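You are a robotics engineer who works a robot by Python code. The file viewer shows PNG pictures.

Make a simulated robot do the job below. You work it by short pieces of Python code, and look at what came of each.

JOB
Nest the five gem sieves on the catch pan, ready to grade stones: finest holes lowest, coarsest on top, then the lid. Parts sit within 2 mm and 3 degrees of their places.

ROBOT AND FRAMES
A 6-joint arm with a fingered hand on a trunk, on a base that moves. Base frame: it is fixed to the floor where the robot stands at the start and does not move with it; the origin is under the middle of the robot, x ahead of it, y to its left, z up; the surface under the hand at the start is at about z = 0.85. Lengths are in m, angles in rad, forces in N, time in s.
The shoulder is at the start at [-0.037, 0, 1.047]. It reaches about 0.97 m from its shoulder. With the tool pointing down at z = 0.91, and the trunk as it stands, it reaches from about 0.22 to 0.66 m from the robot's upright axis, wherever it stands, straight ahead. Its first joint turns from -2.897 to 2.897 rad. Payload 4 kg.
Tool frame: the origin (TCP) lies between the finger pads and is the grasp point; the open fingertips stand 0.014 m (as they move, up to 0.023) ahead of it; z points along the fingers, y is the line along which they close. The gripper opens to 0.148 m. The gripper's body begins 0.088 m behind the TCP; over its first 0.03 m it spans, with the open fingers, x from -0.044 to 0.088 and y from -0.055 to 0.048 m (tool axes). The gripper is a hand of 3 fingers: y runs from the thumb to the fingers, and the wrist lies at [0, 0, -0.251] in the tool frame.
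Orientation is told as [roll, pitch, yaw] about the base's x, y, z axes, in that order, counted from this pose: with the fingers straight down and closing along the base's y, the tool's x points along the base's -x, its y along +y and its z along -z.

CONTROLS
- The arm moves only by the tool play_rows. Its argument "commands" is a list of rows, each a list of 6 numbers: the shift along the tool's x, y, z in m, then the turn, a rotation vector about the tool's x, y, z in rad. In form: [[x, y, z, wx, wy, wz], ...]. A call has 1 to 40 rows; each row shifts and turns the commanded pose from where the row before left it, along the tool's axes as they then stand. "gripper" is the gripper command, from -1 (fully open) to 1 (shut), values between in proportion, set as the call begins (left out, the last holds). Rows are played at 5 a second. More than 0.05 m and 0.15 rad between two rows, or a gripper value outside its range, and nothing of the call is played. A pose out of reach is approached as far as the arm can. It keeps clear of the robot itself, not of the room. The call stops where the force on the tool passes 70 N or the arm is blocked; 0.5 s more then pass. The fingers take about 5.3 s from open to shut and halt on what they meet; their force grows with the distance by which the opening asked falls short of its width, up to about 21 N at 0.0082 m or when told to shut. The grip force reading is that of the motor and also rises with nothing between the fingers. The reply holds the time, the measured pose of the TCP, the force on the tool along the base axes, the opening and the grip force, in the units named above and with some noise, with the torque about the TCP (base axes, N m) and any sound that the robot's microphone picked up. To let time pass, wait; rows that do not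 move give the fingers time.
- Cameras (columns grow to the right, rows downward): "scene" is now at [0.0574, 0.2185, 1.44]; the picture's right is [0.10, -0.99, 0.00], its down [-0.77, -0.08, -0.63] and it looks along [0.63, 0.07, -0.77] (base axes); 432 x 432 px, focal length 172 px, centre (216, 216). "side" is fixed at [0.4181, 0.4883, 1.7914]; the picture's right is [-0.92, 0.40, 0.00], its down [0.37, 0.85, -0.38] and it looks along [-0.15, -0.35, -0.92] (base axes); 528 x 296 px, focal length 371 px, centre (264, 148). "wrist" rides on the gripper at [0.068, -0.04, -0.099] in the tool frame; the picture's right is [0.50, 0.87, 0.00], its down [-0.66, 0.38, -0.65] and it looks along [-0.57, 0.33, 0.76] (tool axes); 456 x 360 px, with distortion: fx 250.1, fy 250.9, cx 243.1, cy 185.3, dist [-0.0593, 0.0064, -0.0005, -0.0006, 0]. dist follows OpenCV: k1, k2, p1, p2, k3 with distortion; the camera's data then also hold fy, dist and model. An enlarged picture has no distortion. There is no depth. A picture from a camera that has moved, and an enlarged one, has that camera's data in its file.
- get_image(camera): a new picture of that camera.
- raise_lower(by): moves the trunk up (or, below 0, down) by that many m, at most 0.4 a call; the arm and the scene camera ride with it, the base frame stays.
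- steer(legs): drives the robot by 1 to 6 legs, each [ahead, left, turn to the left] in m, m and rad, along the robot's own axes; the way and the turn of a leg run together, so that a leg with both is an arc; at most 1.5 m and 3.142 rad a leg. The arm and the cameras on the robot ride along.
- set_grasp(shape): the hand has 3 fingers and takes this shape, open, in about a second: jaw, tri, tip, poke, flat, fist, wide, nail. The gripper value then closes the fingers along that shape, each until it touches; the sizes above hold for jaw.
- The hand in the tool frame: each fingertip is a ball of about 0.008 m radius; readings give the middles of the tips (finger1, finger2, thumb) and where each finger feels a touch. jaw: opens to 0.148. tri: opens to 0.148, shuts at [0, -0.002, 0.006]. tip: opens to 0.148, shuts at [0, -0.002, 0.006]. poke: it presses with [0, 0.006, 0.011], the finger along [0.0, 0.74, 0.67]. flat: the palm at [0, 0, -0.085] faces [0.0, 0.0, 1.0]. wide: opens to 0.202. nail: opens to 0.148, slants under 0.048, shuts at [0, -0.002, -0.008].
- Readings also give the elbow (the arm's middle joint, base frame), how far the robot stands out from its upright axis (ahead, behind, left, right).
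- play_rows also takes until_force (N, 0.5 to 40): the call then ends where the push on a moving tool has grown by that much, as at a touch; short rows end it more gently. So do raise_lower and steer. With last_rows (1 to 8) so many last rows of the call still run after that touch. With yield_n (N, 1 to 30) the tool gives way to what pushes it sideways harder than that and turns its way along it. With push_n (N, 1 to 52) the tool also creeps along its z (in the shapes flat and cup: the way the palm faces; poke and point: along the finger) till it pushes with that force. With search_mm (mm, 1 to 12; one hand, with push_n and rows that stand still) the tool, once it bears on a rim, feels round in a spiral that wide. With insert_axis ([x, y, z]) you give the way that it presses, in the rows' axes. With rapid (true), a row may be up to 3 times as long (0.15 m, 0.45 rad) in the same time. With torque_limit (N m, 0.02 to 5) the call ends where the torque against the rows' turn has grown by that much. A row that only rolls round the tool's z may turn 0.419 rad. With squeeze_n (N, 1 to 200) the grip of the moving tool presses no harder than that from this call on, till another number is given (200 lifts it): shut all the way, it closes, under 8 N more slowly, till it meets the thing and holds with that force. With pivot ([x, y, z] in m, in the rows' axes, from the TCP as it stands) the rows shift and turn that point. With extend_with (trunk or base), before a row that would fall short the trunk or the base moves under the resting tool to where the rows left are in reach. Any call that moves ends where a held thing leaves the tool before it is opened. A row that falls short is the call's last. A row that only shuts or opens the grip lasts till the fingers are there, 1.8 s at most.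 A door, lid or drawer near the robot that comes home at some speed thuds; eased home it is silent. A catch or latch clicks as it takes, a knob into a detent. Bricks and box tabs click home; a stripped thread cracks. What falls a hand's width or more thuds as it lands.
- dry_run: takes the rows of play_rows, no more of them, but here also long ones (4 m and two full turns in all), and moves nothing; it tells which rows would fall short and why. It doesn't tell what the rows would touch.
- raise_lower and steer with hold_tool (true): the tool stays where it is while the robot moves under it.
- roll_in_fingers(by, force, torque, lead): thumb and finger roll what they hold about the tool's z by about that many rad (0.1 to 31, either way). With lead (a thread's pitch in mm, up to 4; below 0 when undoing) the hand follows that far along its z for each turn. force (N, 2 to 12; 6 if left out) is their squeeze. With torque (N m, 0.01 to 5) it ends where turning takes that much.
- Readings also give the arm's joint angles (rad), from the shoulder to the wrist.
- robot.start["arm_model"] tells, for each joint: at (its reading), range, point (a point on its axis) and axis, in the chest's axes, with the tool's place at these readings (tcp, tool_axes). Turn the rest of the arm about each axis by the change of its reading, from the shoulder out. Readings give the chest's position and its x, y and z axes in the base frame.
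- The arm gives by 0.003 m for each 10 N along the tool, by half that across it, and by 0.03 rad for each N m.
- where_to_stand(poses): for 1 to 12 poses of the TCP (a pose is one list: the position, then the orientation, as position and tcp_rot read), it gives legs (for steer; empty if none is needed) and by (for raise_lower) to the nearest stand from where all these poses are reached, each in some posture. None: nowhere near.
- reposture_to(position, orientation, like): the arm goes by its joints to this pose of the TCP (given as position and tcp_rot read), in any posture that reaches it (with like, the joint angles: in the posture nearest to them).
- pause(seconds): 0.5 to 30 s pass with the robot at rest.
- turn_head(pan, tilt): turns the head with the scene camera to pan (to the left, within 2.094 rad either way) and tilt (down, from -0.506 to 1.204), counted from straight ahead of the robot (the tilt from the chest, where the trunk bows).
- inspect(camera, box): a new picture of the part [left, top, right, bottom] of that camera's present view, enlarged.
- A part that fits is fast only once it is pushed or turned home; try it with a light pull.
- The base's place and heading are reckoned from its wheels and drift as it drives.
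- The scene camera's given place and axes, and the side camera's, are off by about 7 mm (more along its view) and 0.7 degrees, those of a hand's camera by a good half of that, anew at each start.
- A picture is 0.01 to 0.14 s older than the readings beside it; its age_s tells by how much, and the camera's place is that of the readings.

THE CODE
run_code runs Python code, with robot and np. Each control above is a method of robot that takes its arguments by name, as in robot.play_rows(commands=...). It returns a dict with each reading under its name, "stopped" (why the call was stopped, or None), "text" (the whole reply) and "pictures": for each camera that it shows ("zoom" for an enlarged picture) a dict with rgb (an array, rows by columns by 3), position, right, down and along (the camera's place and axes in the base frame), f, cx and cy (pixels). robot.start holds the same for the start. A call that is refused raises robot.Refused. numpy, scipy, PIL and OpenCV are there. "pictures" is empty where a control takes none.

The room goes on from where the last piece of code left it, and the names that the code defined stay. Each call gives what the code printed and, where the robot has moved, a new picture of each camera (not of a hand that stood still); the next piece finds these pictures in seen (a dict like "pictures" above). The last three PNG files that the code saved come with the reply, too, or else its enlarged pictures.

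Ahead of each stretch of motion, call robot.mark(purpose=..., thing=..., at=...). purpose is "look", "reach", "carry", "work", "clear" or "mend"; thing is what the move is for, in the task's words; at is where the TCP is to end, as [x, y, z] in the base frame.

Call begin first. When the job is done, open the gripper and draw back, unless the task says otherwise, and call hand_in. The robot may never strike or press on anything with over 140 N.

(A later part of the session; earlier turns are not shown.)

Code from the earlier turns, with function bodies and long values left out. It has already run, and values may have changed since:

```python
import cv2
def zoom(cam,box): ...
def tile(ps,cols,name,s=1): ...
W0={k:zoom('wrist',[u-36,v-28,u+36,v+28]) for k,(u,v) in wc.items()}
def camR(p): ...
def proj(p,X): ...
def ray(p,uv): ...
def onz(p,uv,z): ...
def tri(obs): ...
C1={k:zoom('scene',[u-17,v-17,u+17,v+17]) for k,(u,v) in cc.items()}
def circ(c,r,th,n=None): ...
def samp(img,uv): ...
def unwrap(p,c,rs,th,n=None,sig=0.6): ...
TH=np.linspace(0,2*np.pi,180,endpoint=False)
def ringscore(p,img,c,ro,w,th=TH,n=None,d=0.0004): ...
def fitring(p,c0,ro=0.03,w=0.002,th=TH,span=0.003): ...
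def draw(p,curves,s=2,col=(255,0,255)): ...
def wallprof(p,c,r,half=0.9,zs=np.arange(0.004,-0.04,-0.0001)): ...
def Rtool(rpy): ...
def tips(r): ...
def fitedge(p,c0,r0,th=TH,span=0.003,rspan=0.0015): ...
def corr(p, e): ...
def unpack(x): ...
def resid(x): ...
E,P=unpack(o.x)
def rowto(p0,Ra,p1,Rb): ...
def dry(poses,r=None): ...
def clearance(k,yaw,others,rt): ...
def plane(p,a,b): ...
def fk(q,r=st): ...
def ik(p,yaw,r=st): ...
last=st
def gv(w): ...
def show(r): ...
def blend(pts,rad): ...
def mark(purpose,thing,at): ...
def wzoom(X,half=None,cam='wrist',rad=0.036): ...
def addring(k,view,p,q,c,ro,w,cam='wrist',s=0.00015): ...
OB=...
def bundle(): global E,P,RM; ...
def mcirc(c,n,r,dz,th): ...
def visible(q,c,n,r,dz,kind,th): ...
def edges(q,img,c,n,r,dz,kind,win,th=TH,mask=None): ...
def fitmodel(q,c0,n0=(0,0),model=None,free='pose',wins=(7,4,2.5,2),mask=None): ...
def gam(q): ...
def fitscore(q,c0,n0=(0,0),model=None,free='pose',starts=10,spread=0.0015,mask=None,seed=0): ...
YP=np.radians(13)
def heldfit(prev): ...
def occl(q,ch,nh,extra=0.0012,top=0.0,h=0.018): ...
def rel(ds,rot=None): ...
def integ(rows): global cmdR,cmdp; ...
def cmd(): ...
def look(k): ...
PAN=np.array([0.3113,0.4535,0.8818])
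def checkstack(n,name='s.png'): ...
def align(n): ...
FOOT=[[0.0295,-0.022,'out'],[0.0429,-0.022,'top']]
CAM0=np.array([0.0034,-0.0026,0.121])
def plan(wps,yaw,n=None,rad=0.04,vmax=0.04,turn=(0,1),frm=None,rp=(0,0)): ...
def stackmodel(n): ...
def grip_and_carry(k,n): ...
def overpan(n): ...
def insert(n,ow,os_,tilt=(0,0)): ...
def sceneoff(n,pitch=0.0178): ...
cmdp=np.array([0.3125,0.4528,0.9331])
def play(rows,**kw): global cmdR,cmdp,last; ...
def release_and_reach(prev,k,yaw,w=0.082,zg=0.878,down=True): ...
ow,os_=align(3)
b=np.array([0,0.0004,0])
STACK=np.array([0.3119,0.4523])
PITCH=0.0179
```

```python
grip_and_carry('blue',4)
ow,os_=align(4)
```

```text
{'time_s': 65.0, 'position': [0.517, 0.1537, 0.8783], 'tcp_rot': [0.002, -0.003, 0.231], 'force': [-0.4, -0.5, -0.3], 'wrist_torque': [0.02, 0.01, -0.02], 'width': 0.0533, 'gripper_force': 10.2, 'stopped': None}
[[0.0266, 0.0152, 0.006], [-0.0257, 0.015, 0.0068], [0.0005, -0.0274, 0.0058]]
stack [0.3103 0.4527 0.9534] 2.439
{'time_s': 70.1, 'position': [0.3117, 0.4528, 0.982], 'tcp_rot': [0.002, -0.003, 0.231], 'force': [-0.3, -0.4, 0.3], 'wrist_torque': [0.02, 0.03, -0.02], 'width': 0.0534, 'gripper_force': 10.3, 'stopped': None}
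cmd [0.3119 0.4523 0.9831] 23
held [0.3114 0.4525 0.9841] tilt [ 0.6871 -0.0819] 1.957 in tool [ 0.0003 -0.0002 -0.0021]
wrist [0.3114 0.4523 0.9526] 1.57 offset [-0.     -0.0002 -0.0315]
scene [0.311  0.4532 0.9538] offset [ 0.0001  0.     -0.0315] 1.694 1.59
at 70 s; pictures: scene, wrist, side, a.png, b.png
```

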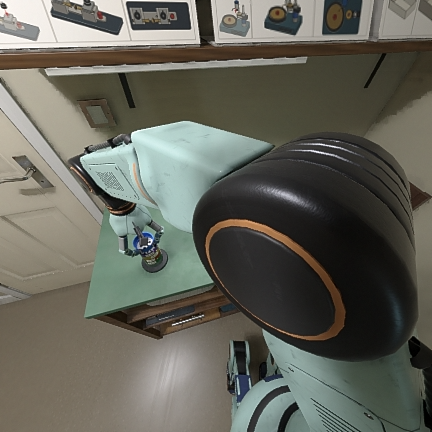

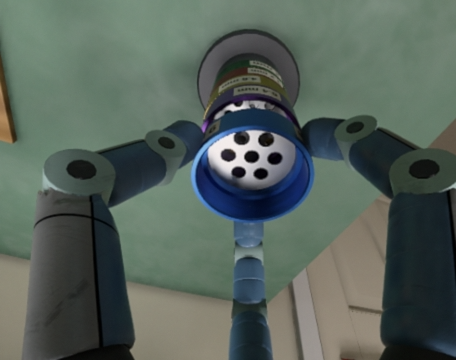

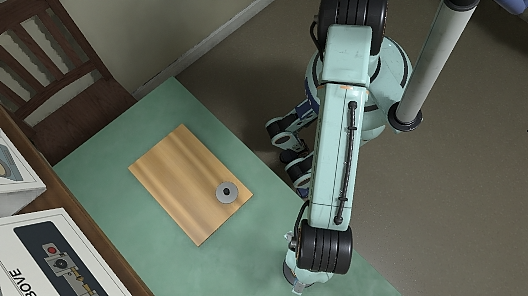

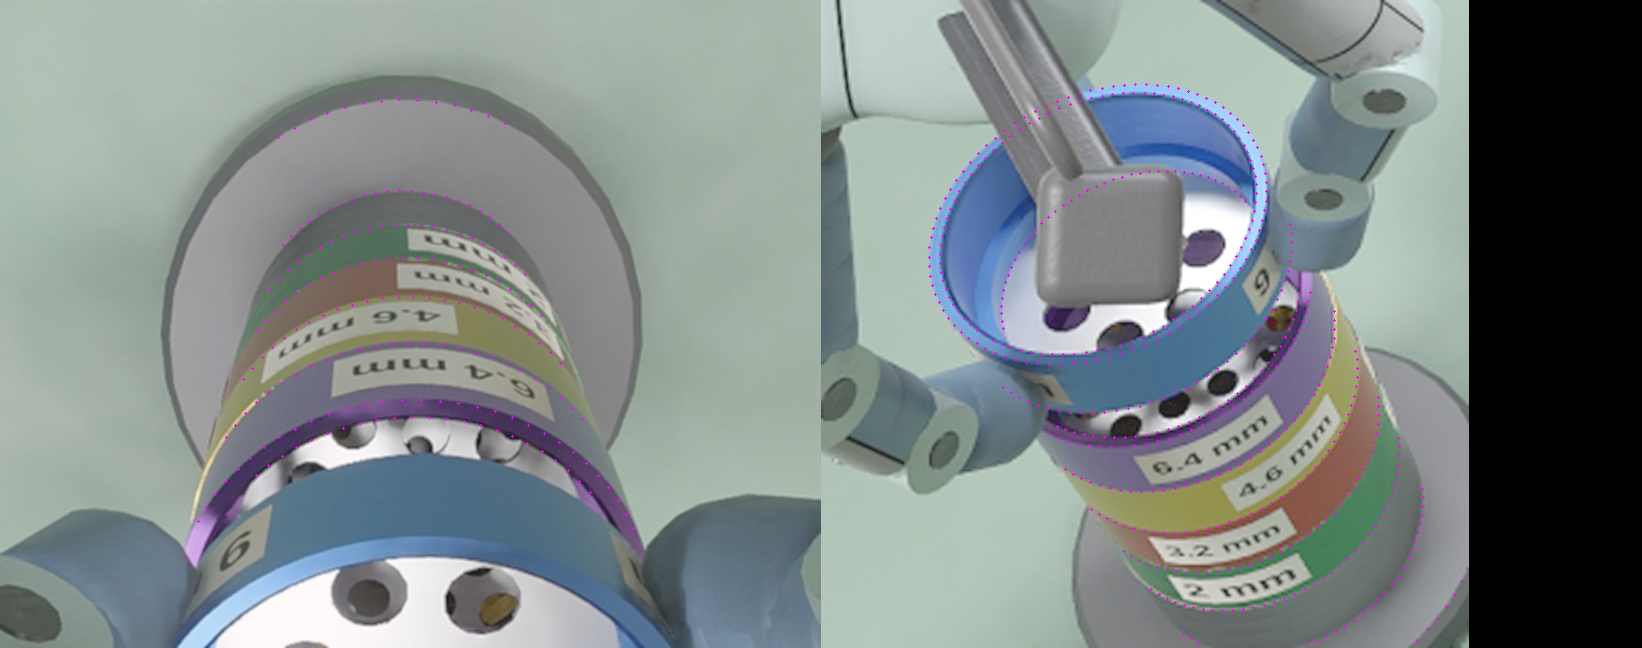

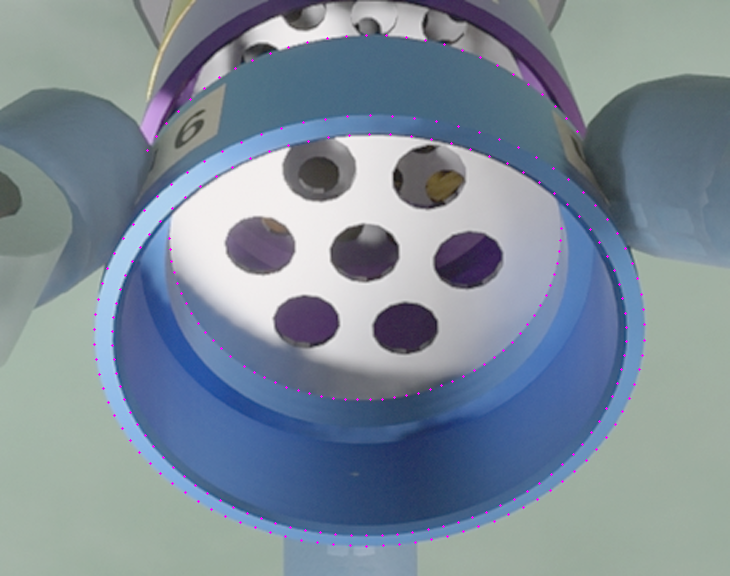

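```python
insert(4,ow,os_);sceneoff(5)
# lid shape from the first wrist and scene pictures
ims=[]
for cam,p in (('wrist',W0['lid']),('scene',C1['lid'])):
    q=corr(p,E[cam]);c=onz(q,[o[4] for o in OB if o[0]=='lid' and o[1]==cam][0],0.865)[0]
    LID=[[0.0285,0,'top'],[0.0295,-0.001,'out'],[0.0295,-0.003,'out'],[0.0059,0.0157,'top'],[0.008,0.0137,'top'],[0.008,0,'out']]
    ims.append(draw(gam(q),[mcirc(c,(0,0),r_,dz,TH[::3][visible(q,c,(0,0),r_,dz,kd,TH[::3])]) for r_,dz,kd in LID],3)[150:1000,300:1050])
tile(ims,2,'b.png')
```

```text
{'time_s': 71.7, 'position': [0.3122, 0.4527, 0.9703], 'tcp_rot': [0.002, -0.003, 0.231], 'force': [-1.0, 0.4, 2.6], 'wrist_torque': [-0.06, -0.02, 0.01], 'width': 0.0534, 'gripper_force': 10.5, 'stopped': None}
cmd [0.3119 0.4522 0.9683]
held [0.3122 0.4544 0.9723] tilt [0.1074 0.1289] 1.894 in tool [-0.0004  0.0017 -0.002 ]
over pan [0.0002 0.0002 0.0895] 1.862 expected 0.0895
scene top [0.3117 0.4539 0.9708] pan [0.3113 0.4535 0.8818] diff [0.0004 0.0004 0.089 ] 1.665 1.497
at 72 s; pictures: scene, wrist, side, a.png, b.png
```

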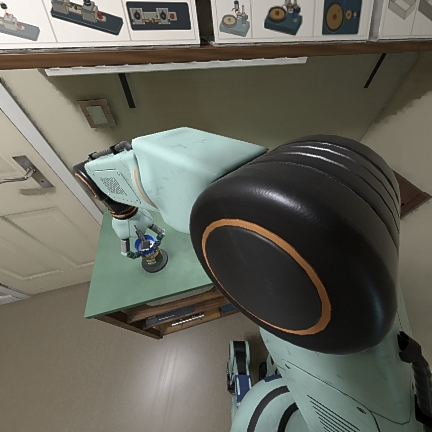

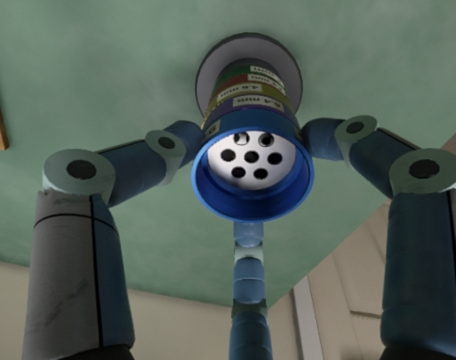

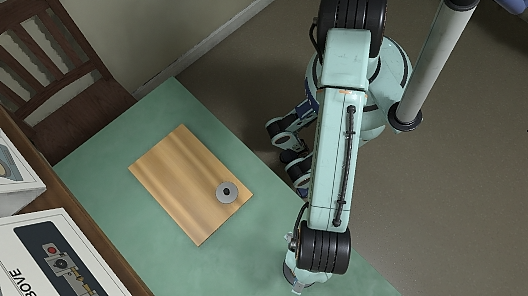

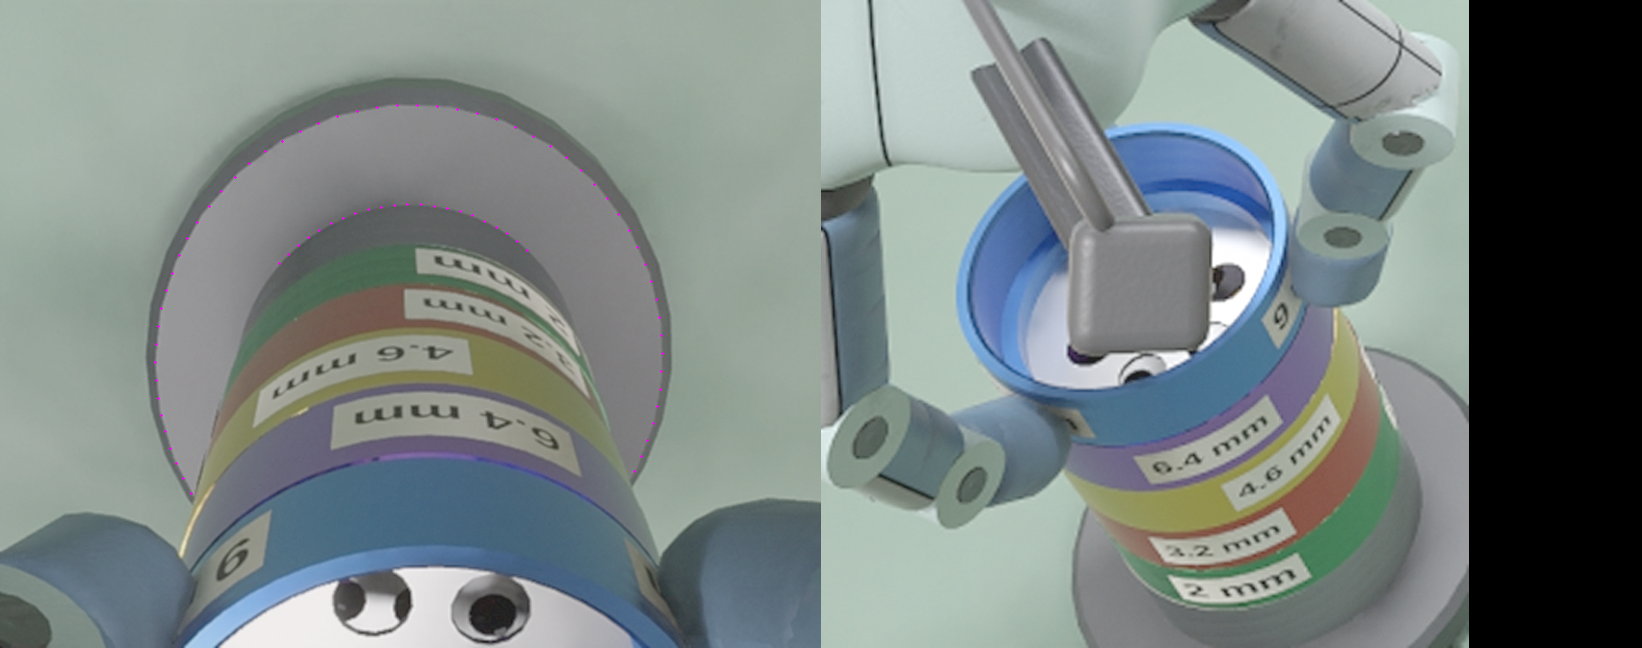

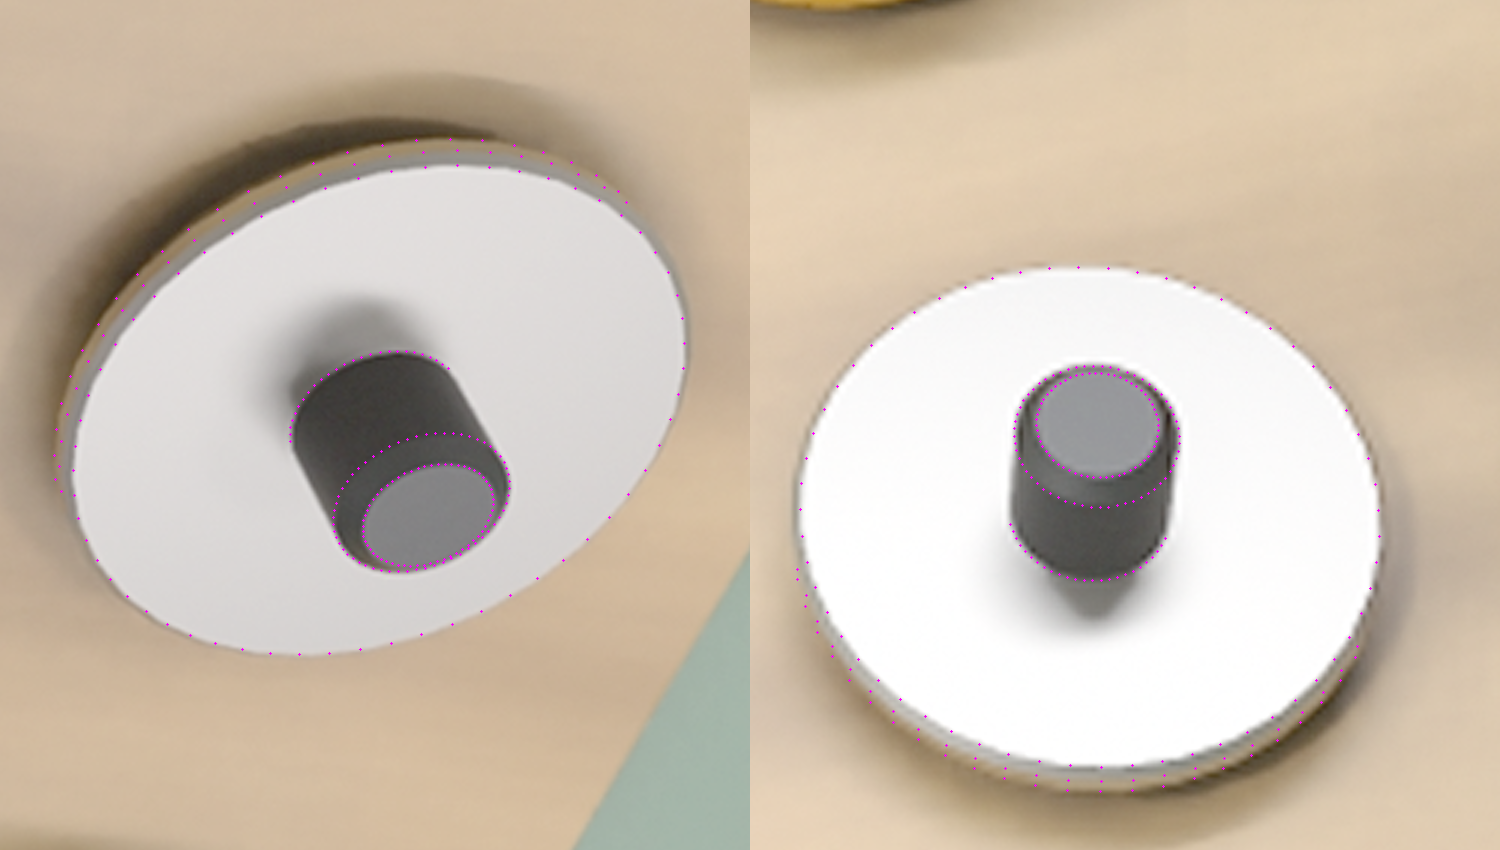

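```python
release_and_reach('blue','lid',YP,zg=0.881,down=False)
def fingermask(q):
    m=np.zeros(q['rgb'].shape[:2],np.uint8);Rt=Rtool(last['tcp_rot'])
    for t in np.array(last['fingertips']):
        u_=np.r_[t[:2]/np.linalg.norm(t[:2]),0];k=u_*0.5*(0.06-np.linalg.norm(t[:2]))+[0,0,-0.019]
        for a in np.linspace(0,2,12):
            X=last['position']+Rt@(t+a*k);u,v=proj(q,X)[0];cv2.circle(m,(int(u),int(v)),int(0.0105*q['f']/(camR(q)[2]@(X-q['position']))),1,-1)
    H,Wd=m.shape
    return lambda uv:m[np.clip(uv[:,1].astype(int),0,H-1),np.clip(uv[:,0].astype(int),0,Wd-1)]==0
def lidfit(c0,free='pose'):
    q=corr(wzoom(c0,rad=0.037),E['wrist']);c,n,s=fitscore(q,c0,model=LID,free=free,mask=fingermask(q))
    dd=camR(q).T@(camR(q)@(c-q['position'])-CAM0);print('lid',c,np.degrees(n),s[0],'from grip centre',dd)
    return c,n,dd,s[0],draw(gam(q),fitscore.curves,2)
c,n,dd,s,im=lidfit(P['lid'],'xyz')
assert s>1.2 and np.linalg.norm(dd[:2])<0.005 and abs(dd[2]+0.056)<0.004
show(play(plan([cmdp+dd+[0,0,0.0175]],YP,n=8,frm=cmd()),gripper=gv(0.036)));print(cmdp,last['fingertips'],last.get('touch'))
c,n,dd,s,im2=lidfit(P['lid'],'xyz');tile([im,im2],2,'a.png');checkstack(5)
```

```text
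{'time_s': 72.8, 'position': [0.3111, 0.4529, 0.9679], 'tcp_rot': [0.002, -0.003, 0.231], 'force': [0.2, 1.2, 0.4], 'wrist_torque': [-0.04, 0.03, 0.0], 'width': 0.082, 'gripper_force': 0.1, 'stopped': None}
{'time_s': 76.5, 'position': [0.4084, 0.2104, 0.9209], 'tcp_rot': [0.002, -0.003, 0.231], 'force': [0.4, 0.0, -0.1], 'wrist_torque': [-0.01, 0.03, 0.0], 'width': 0.0821, 'gripper_force': 0.0, 'stopped': None}
cmd [0.4074 0.2095 0.92  ] 17
lid [0.4078 0.2092 0.8653] [0. 0.] 2.161 from grip centre [-0.0004  0.0002 -0.0566]
{'time_s': 78.1, 'position': [0.4064, 0.2107, 0.8817], 'tcp_rot': [0.002, -0.003, 0.231], 'force': [0.6, 0.1, 3.8], 'wrist_torque': [-0.01, 0.02, 0.0], 'width': 0.0353, 'gripper_force': 0.2, 'stopped': None}
[0.4071 0.2097 0.8809] [[0.0215, 0.0135, 0.0055], [-0.0219, 0.0128, 0.0056], [0.0004, -0.0242, 0.0066]] [[0.0206, 0.0113, 0.0154], [-0.0221, 0.0123, 0.0149], [0.0004, -0.027, 0.0153]]
lid [0.4071 0.2105 0.8643] [0. 0.] 1.869 from grip centre [ 0.0008 -0.0004 -0.0182]
side top [0.3106 0.453  0.9718] 2.378
scene top [0.3114 0.4536 0.9718] 2.032
at 78 s; pictures: scene, wrist, side, a.png, s.png
```

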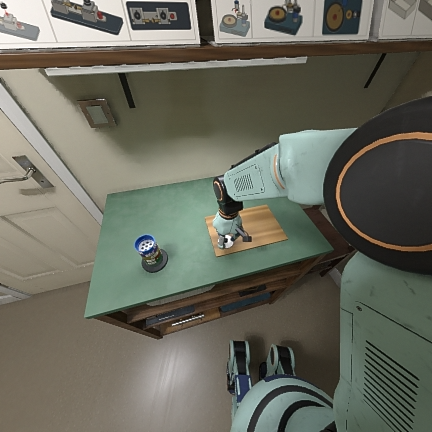

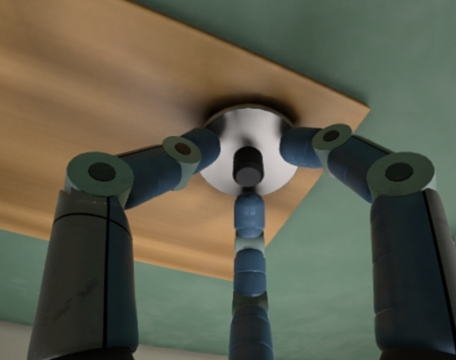

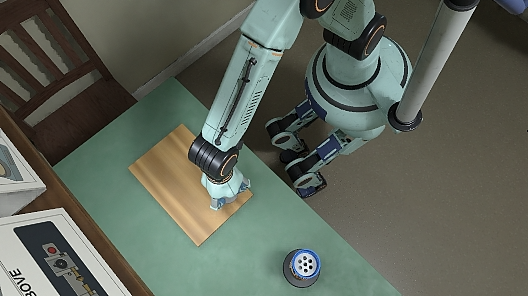

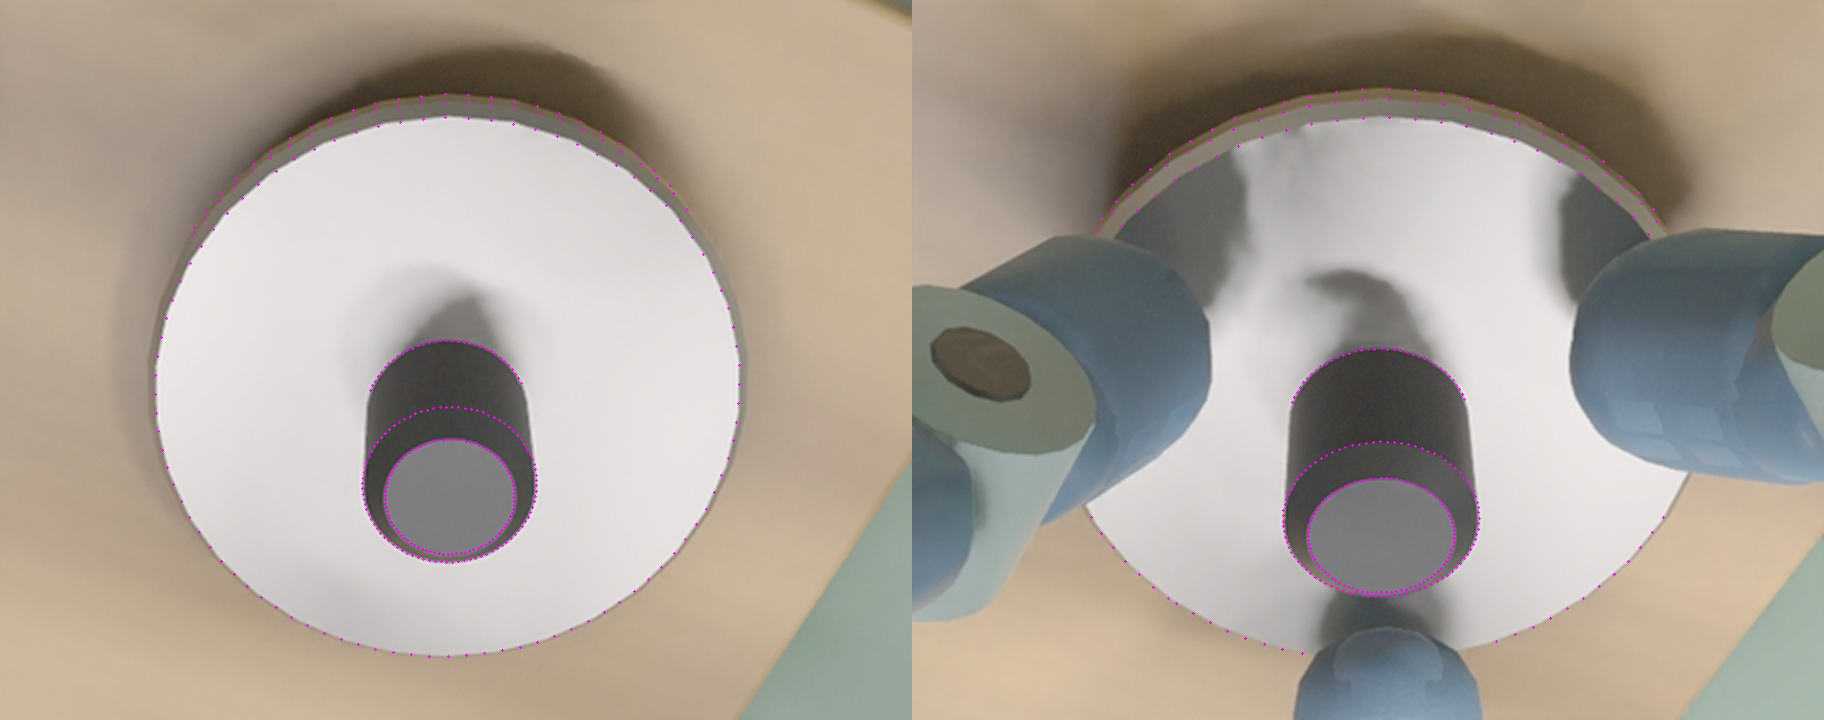

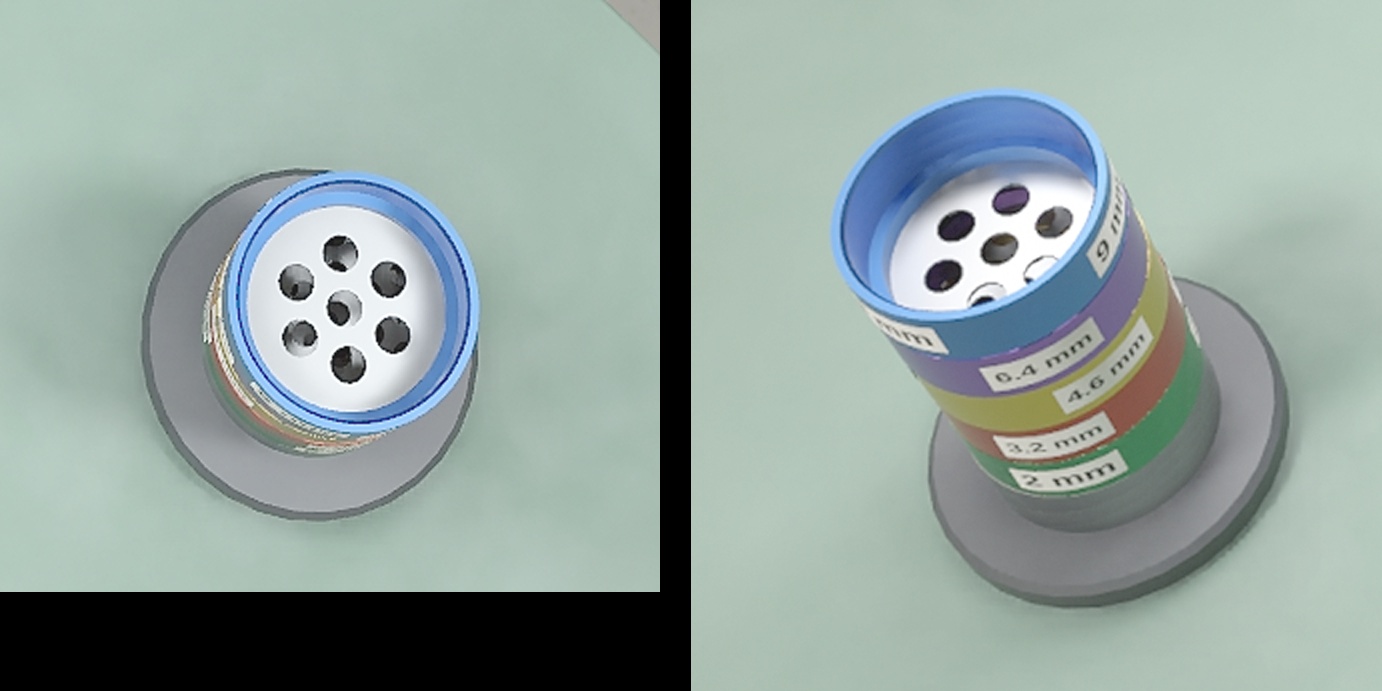

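```python
mark('reach','lid',cmdp+[0,0,0.002])
r=play(rel([[0,0,0.002]]+[[0,0,0]]*6),gripper=1,squeeze_n=10);print(r['text'])
c,n,dd,s,im=lidfit(P['lid']);tile([im],1,'a.png')
print(dry([(cmdp+[0,0,0.11],YP),([*STACK,1.05],YP),([*STACK,0.99],YP)],r=last))
```

```text
time_s: 79.9
position: [0.406, 0.2103, 0.8819]
tcp_rot: [0.002, -0.003, 0.231]
force: [0.8, 0.2, 0.5]
mean force: [-0.08, -0.32, 0.56]
wrist_torque: [0.02, -0.01, 0.03]
width: 0.0121
gripper_force: 10.1
shape: jaw
fingertips: [[0.0124, 0.0071, 0.0059], [-0.0113, 0.0072, 0.0062], [-0.0002, -0.0115, 0.0052]]
touch: [[0.0069, 0.0035, 0.0059], [-0.0081, 0.0046, 0.0059], [0.0002, -0.0067, 0.0046]]
joint angles: [-0.461, 0.363, 0.0, 1.838, -0.112, 0.782, -1.267]
elbow: [0.1714, 0.0743, 1.3531]
joints allow a turn about the tool's z of: [4.189, -1.745]
trunk travel left (down, up): [-0.198, 0.119]
robot x, y, heading: [0.0007, -0.0009, -0.0]
stands out: [0.466, 0.309, 0.333, 0.26]
chest position: [-0.0668, 0.0007, 1.0518]
chest axes: [[0.9838, 0.0, -0.1795], [0.0, 1.0, 0.0], [0.1795, 0.0, 0.9838]]
head pan, tilt: [0.105, 0.885]
lid [0.4065 0.2124 0.8646] [-0.9212  0.5356] 1.486 from grip centre [ 0.0005  0.0018 -0.0182]
every row is in reach
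fingertips at the last pose, as now bent (base frame): [[0.301, 0.457, 0.984], [0.324, 0.462, 0.984], [0.317, 0.441, 0.985]]
at 80 s; pictures: scene, wrist, side, a.png
```

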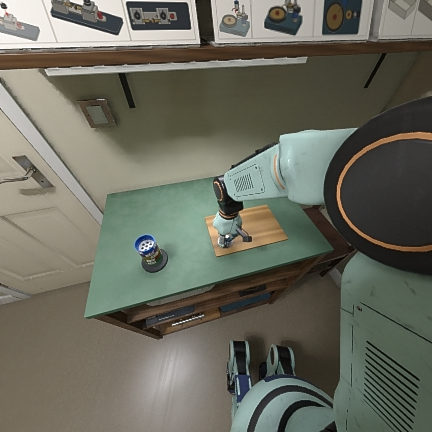

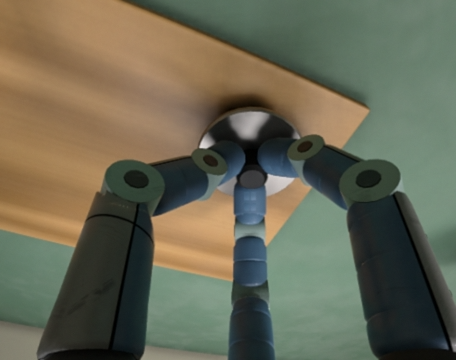

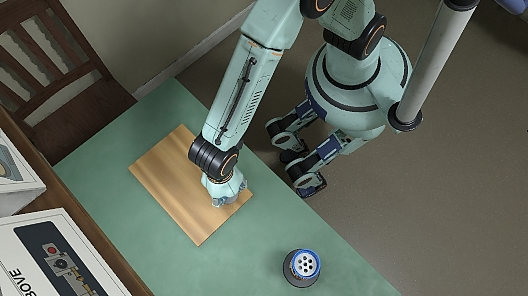

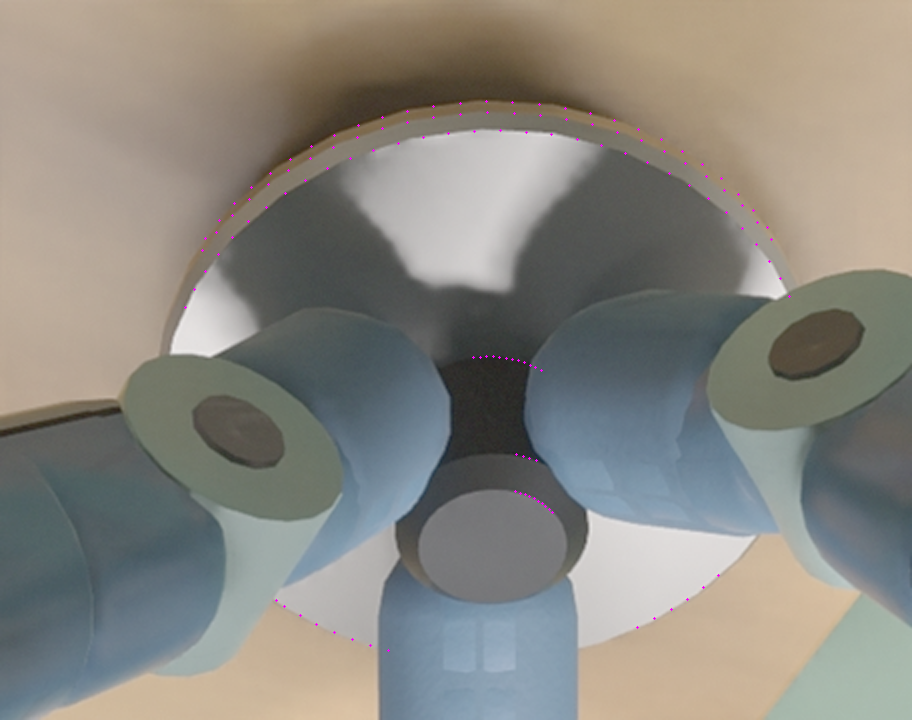

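```python
LS=np.array([0.3114,0.4515]);p0=cmdp.copy()
mark('carry','lid',[*LS,0.9915])
rows=plan([[p0[0],p0[1],1.0],[*LS,1.045],[*LS,1.0055]],YP,rad=[(0.07,0.08),(0.08,0.025)],frm=cmd())
show(play(rows));print(cmdp,len(rows),last.get('touch'))
def lidmask(q,c0):
    fm=fingermask(q);k=proj(q,c0+[0,0,0.0157])[0];rp=0.0088*q['f']/np.linalg.norm(c0+[0,0,0.0157]-q['position'])
    return lambda uv:fm(uv)|(np.linalg.norm(uv-k,axis=1)<rp)
def lidalign():
    q=corr(zoom('wrist',[190,98,312,206]),E['wrist'])
    c0=q['position']+camR(q).T@CAM0+[0.0005,0.0018,-0.0182]
    c,n,s=fitscore(q,c0,model=LID,mask=lidmask(q,c0));print('lid',c,np.degrees(n),s[0]);im0=draw(gam(q),fitscore.curves,1.8)
    top=PAN+[0,0,5*PITCH]
    qz=corr(zoom('wrist',[175,15,325,140]),E['wrist'])
    t,_,s=fitscore(qz,top,model=stackmodel(5),free='xyz',mask=occl(qz,c,n,extra=0.0007,h=0.003));print('wrist',t,s[0],'offset',t-c)
    im=draw(gam(qz),fitscore.curves,1.8)
    qc=corr(wzoom(top,cam='scene',rad=0.06),E['scene'])
    a,_,s=fitscore(qc,top+[0,0,(c-t)[2]],n0=n,model=LID[:3],free='xy');cv=fitscore.curves
    b,_,s2=fitscore(qc,top,model=stackmodel(5),free='xy',mask=occl(qc,a,n,h=0.003));print('scene',b,'offset',b-a,s[0],s2[0])
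    tile([im,draw(gam(qc),cv+fitscore.curves,1.5)],2,'a.png');tile([im0],1,'b.png')
    return t-c,b-a,n
ow,os_,nl=lidalign()
```

```text
{'time_s': 83.8, 'position': [0.3107, 0.4508, 1.0065], 'tcp_rot': [0.002, -0.003, 0.231], 'force': [0.3, -0.2, -1.3], 'wrist_torque': [0.01, -0.02, -0.01], 'width': 0.0121, 'gripper_force': 10.2, 'stopped': None}
[0.3114 0.4515 1.0055] 18 [[0.0076, 0.0039, 0.0055], [-0.0064, 0.0056, 0.0068], [0.0004, -0.0074, 0.0056]]
lid [0.3104 0.4524 0.9893] [-0.7472  0.2642] 1.538
wrist [0.311  0.4538 0.9732] 1.622 offset [ 0.0006  0.0014 -0.0161]
scene [0.3115 0.4535 0.9713] offset [ 0.      0.0009 -0.0161] 1.185 1.514
at 84 s; pictures: scene, wrist, side, a.png, b.png
```

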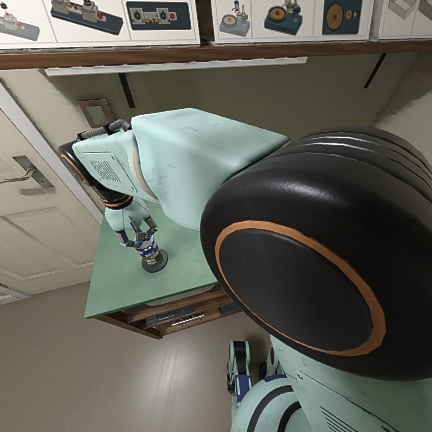

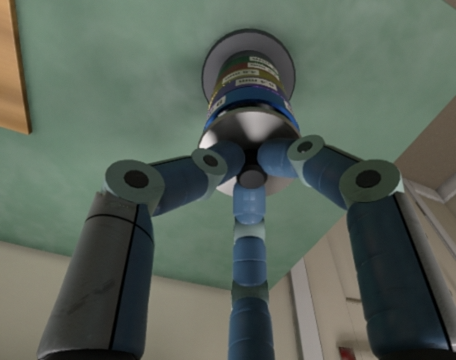

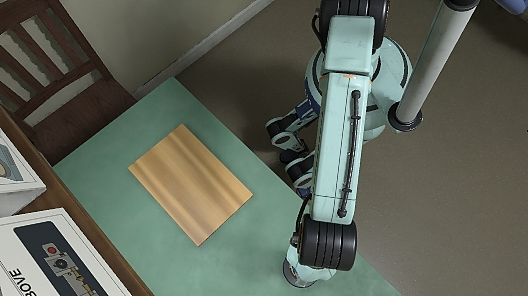

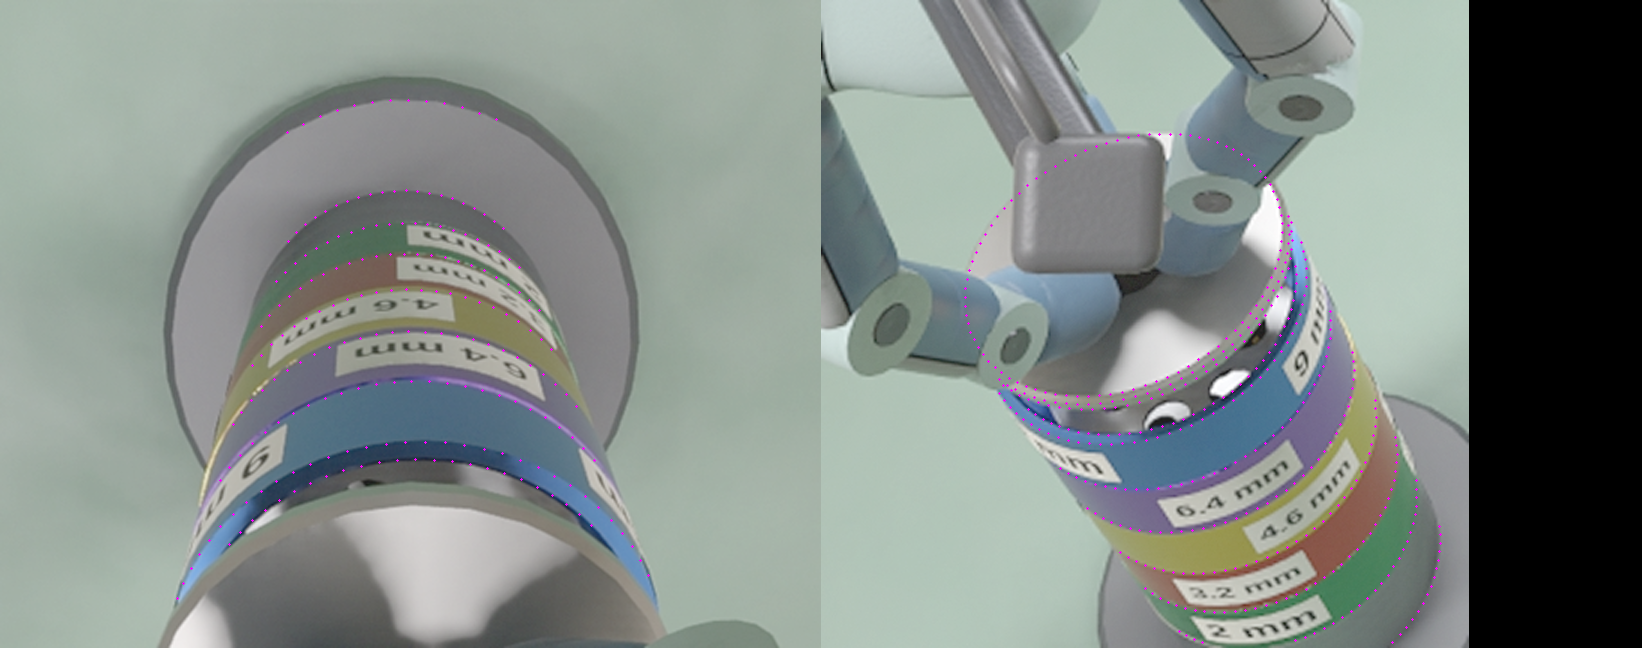

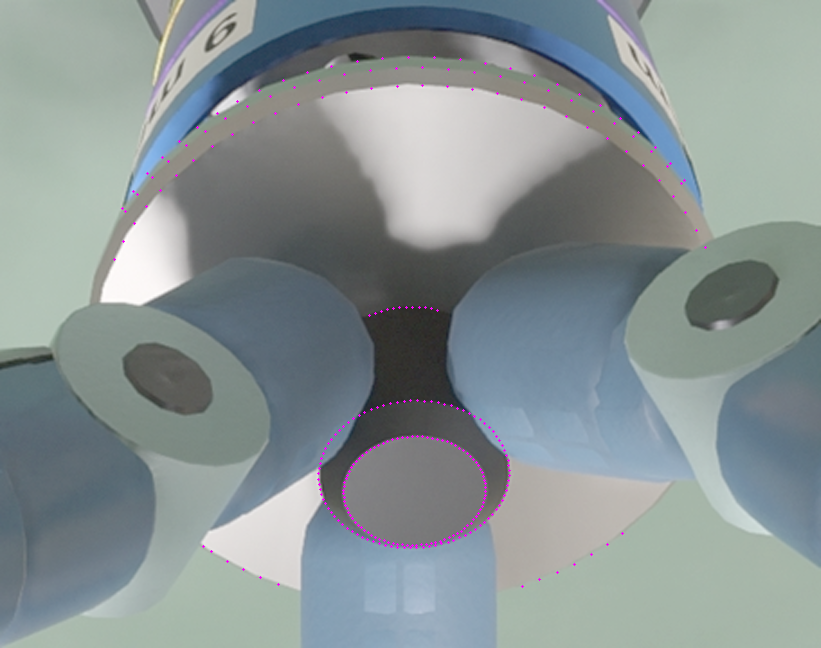

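```python
ds=[[0.0002,0.0008,-0.0028],[0.0001,0.00035,-0.0033],[0,0,-0.0024],[0,0,-0.0022],[0,0,-0.0017],[0,0,-0.0012],[0,0,-0.001],[0,0,-0.001],[0,0,-0.0008]]
r=play(rel(ds),until_force=5);show(r);print(r.get('touch'),cmdp)
q=corr(zoom('wrist',[190,98,312,206]),E['wrist'])
c0=q['position']+camR(q).T@CAM0+[0.0005,0.0018,-0.0182]
c,n,s=fitscore(q,c0,model=LID,mask=lidmask(q,c0));print('lid',c,np.degrees(n),s[0]);im0=draw(gam(q),fitscore.curves,1.8)
qz=corr(zoom('wrist',[175,15,325,140]),E['wrist'])
t,_,s=fitscore(qz,PAN,model=FOOT,free='xyz',mask=occl(qz,c,(0,0),extra=0.0007,h=0.097));print('over pan',c-t,s[0])
qc=corr(wzoom(PAN+[0,0,0.08],cam='scene',rad=0.06),E['scene'])
tile([draw(gam(qz),fitscore.curves,1.8),draw(gam(qc),[],1.5)],2,'a.png');tile([im0],1,'b.png')
```

```text
{'time_s': 86.3, 'position': [0.3114, 0.4523, 0.9923], 'tcp_rot': [0.002, -0.003, 0.231], 'force': [0.2, 0.2, 0.9], 'wrist_torque': [-0.01, -0.03, -0.01], 'width': 0.0117, 'gripper_force': 9.8, 'stopped': "stopped in row 9: the force on the tool changed by as much as was asked; the commanded pose now lies on the row's line, as far along as the tool got"}
[[0.0065, 0.0043, 0.0049], [-0.0069, 0.0047, 0.0058], [-0.0008, -0.0086, 0.0073]] [0.3117 0.4526 0.9923]
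lid [0.3125 0.4539 0.9744] [0.1228 0.2154] 1.489
over pan [ 0.0005 -0.0002  0.093 ] 1.929
at 86 s; pictures: scene, wrist, side, a.png, b.png
```

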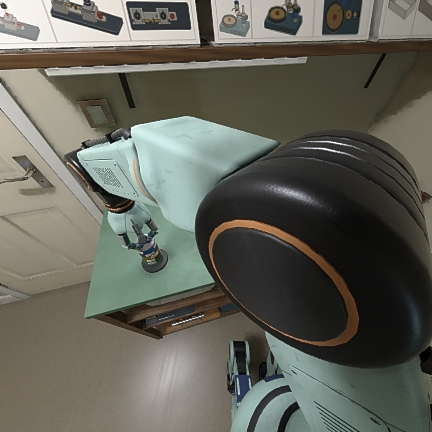

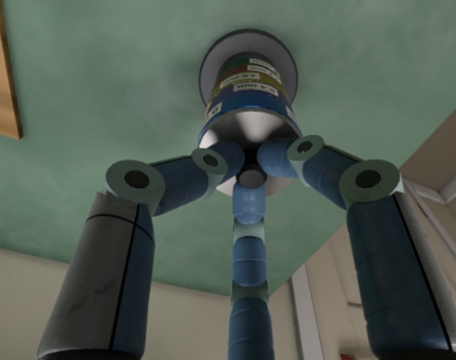

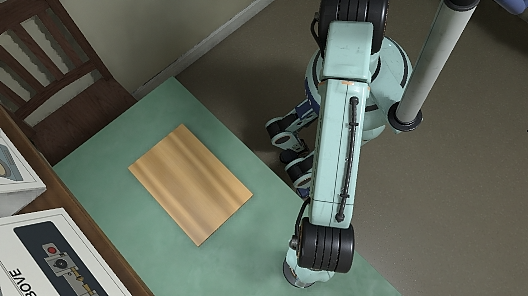

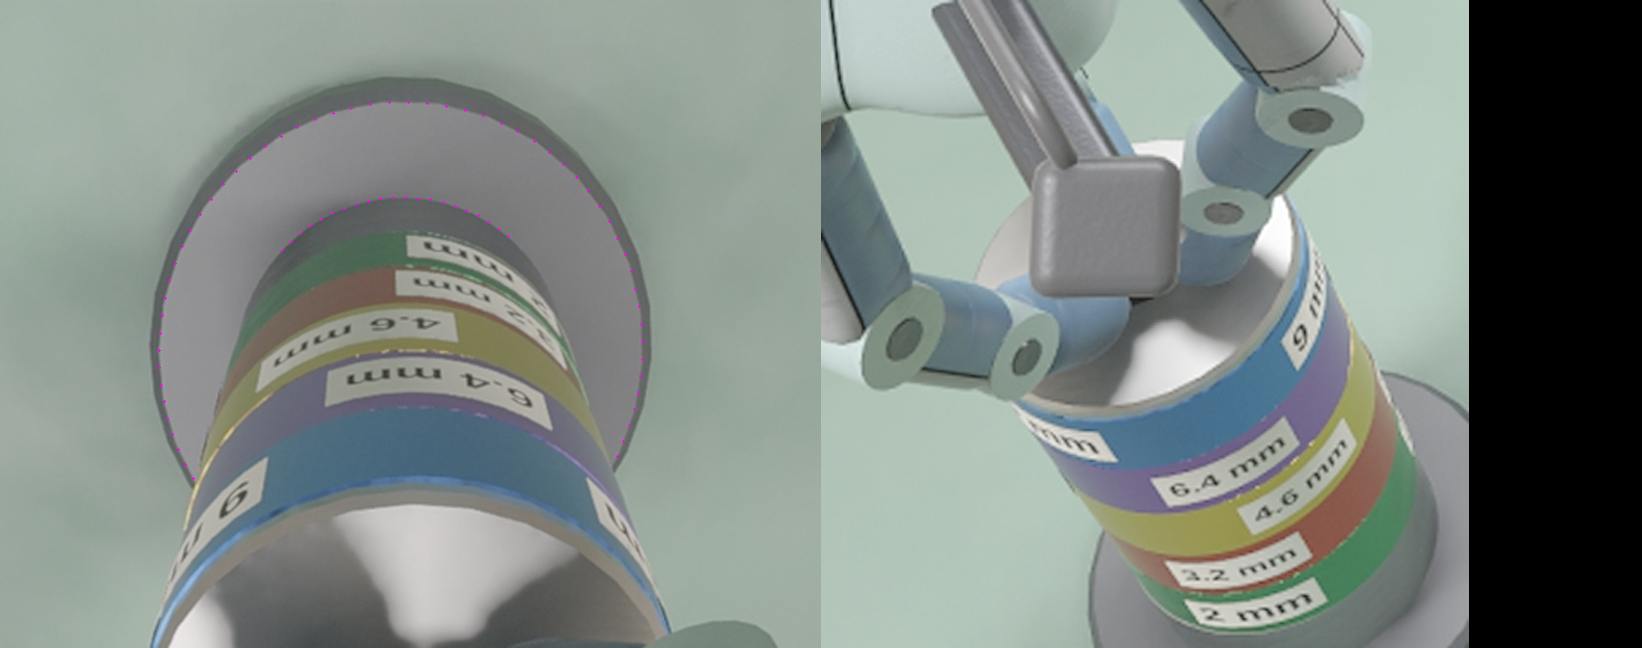

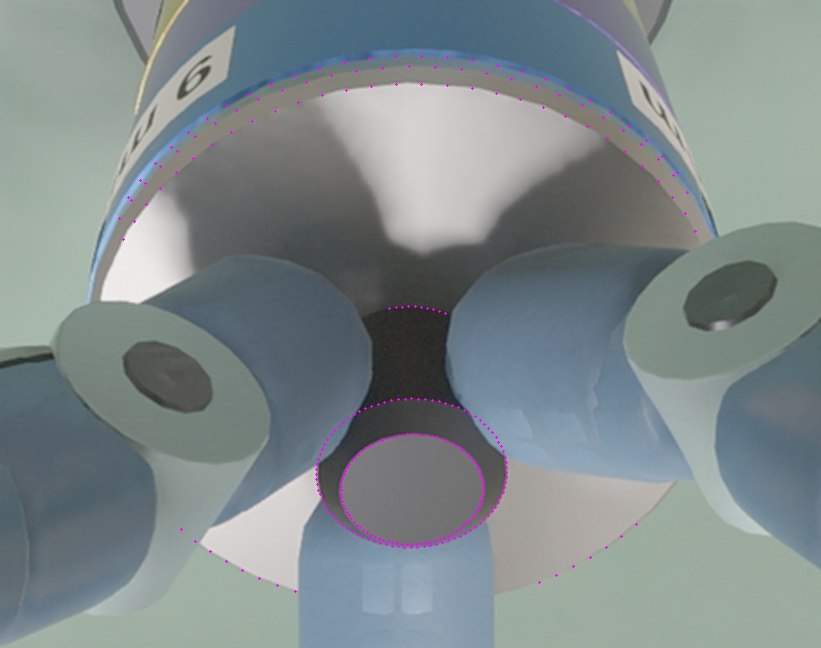

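```python
end=[0.38,0.27,1.08]
mark('clear','lid',end)
show(play([[0]*6],gripper=gv(0.028)))
assert last['width']>0.024
p0=cmdp.copy()
show(play(plan([p0+[0,0,0.06],end],YP,rad=[(0.028,0.07)],frm=cmd(),n=15),gripper=gv(0.1)))
ims=[]
for cam in ('side','scene'):
    q=corr(wzoom(PAN+[0,0,0.04],cam=cam,rad=0.06 if cam=='side' else 0.085),E[cam])
    a,_,s=fitscore(q,PAN+[0,0,0.093],model=LID,free='xy')
    a2,n2,_=fitscore(q,a,model=LID,spread=0.0005)
    b,_,s2=fitscore(q,PAN,model=FOOT,free='xy',mask=occl(q,a,(0,0),h=0.097));print(cam,'lid',a,'pan',b,'diff',a-b,'tilt',np.degrees(n2),s[0],s2[0])
    cur=[mcirc(b,(0,0),0.0295,0.018*i,TH[::4][visible(q,b,(0,0),0.0295,0.018*i,'out',TH[::4])]) for i in range(6)] if cam=='scene' else []
    ims.append(draw(q,cur,2.2))
tile([ims[0][:,200:960],ims[1]],2,'a.png')
```

```text
{'time_s': 87.6, 'position': [0.3114, 0.4522, 0.9924], 'tcp_rot': [0.002, -0.003, 0.231], 'force': [-0.6, 1.1, 0.2], 'wrist_torque': [0.0, -0.01, 0.0], 'width': 0.0307, 'gripper_force': 9.2, 'stopped': None}
{'time_s': 91.0, 'position': [0.3797, 0.2696, 1.0783], 'tcp_rot': [0.004, -0.003, 0.231], 'force': [-0.1, -0.8, -0.6], 'wrist_torque': [0.03, -0.02, 0.01], 'width': 0.1008, 'gripper_force': 0.1, 'stopped': None}
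side lid [0.3122 0.4504 0.9748] pan [0.3108 0.4533 0.8818] diff [ 0.0015 -0.0029  0.093 ] tilt [ 0.1021 -0.2123] 2.69 2.146
scene lid [0.3128 0.451  0.9748] pan [0.3112 0.4535 0.8818] diff [ 0.0016 -0.0026  0.093 ] tilt [-0.3226  0.3743] 2.219 1.57
at 91 s; pictures: scene, wrist, side, a.png
```

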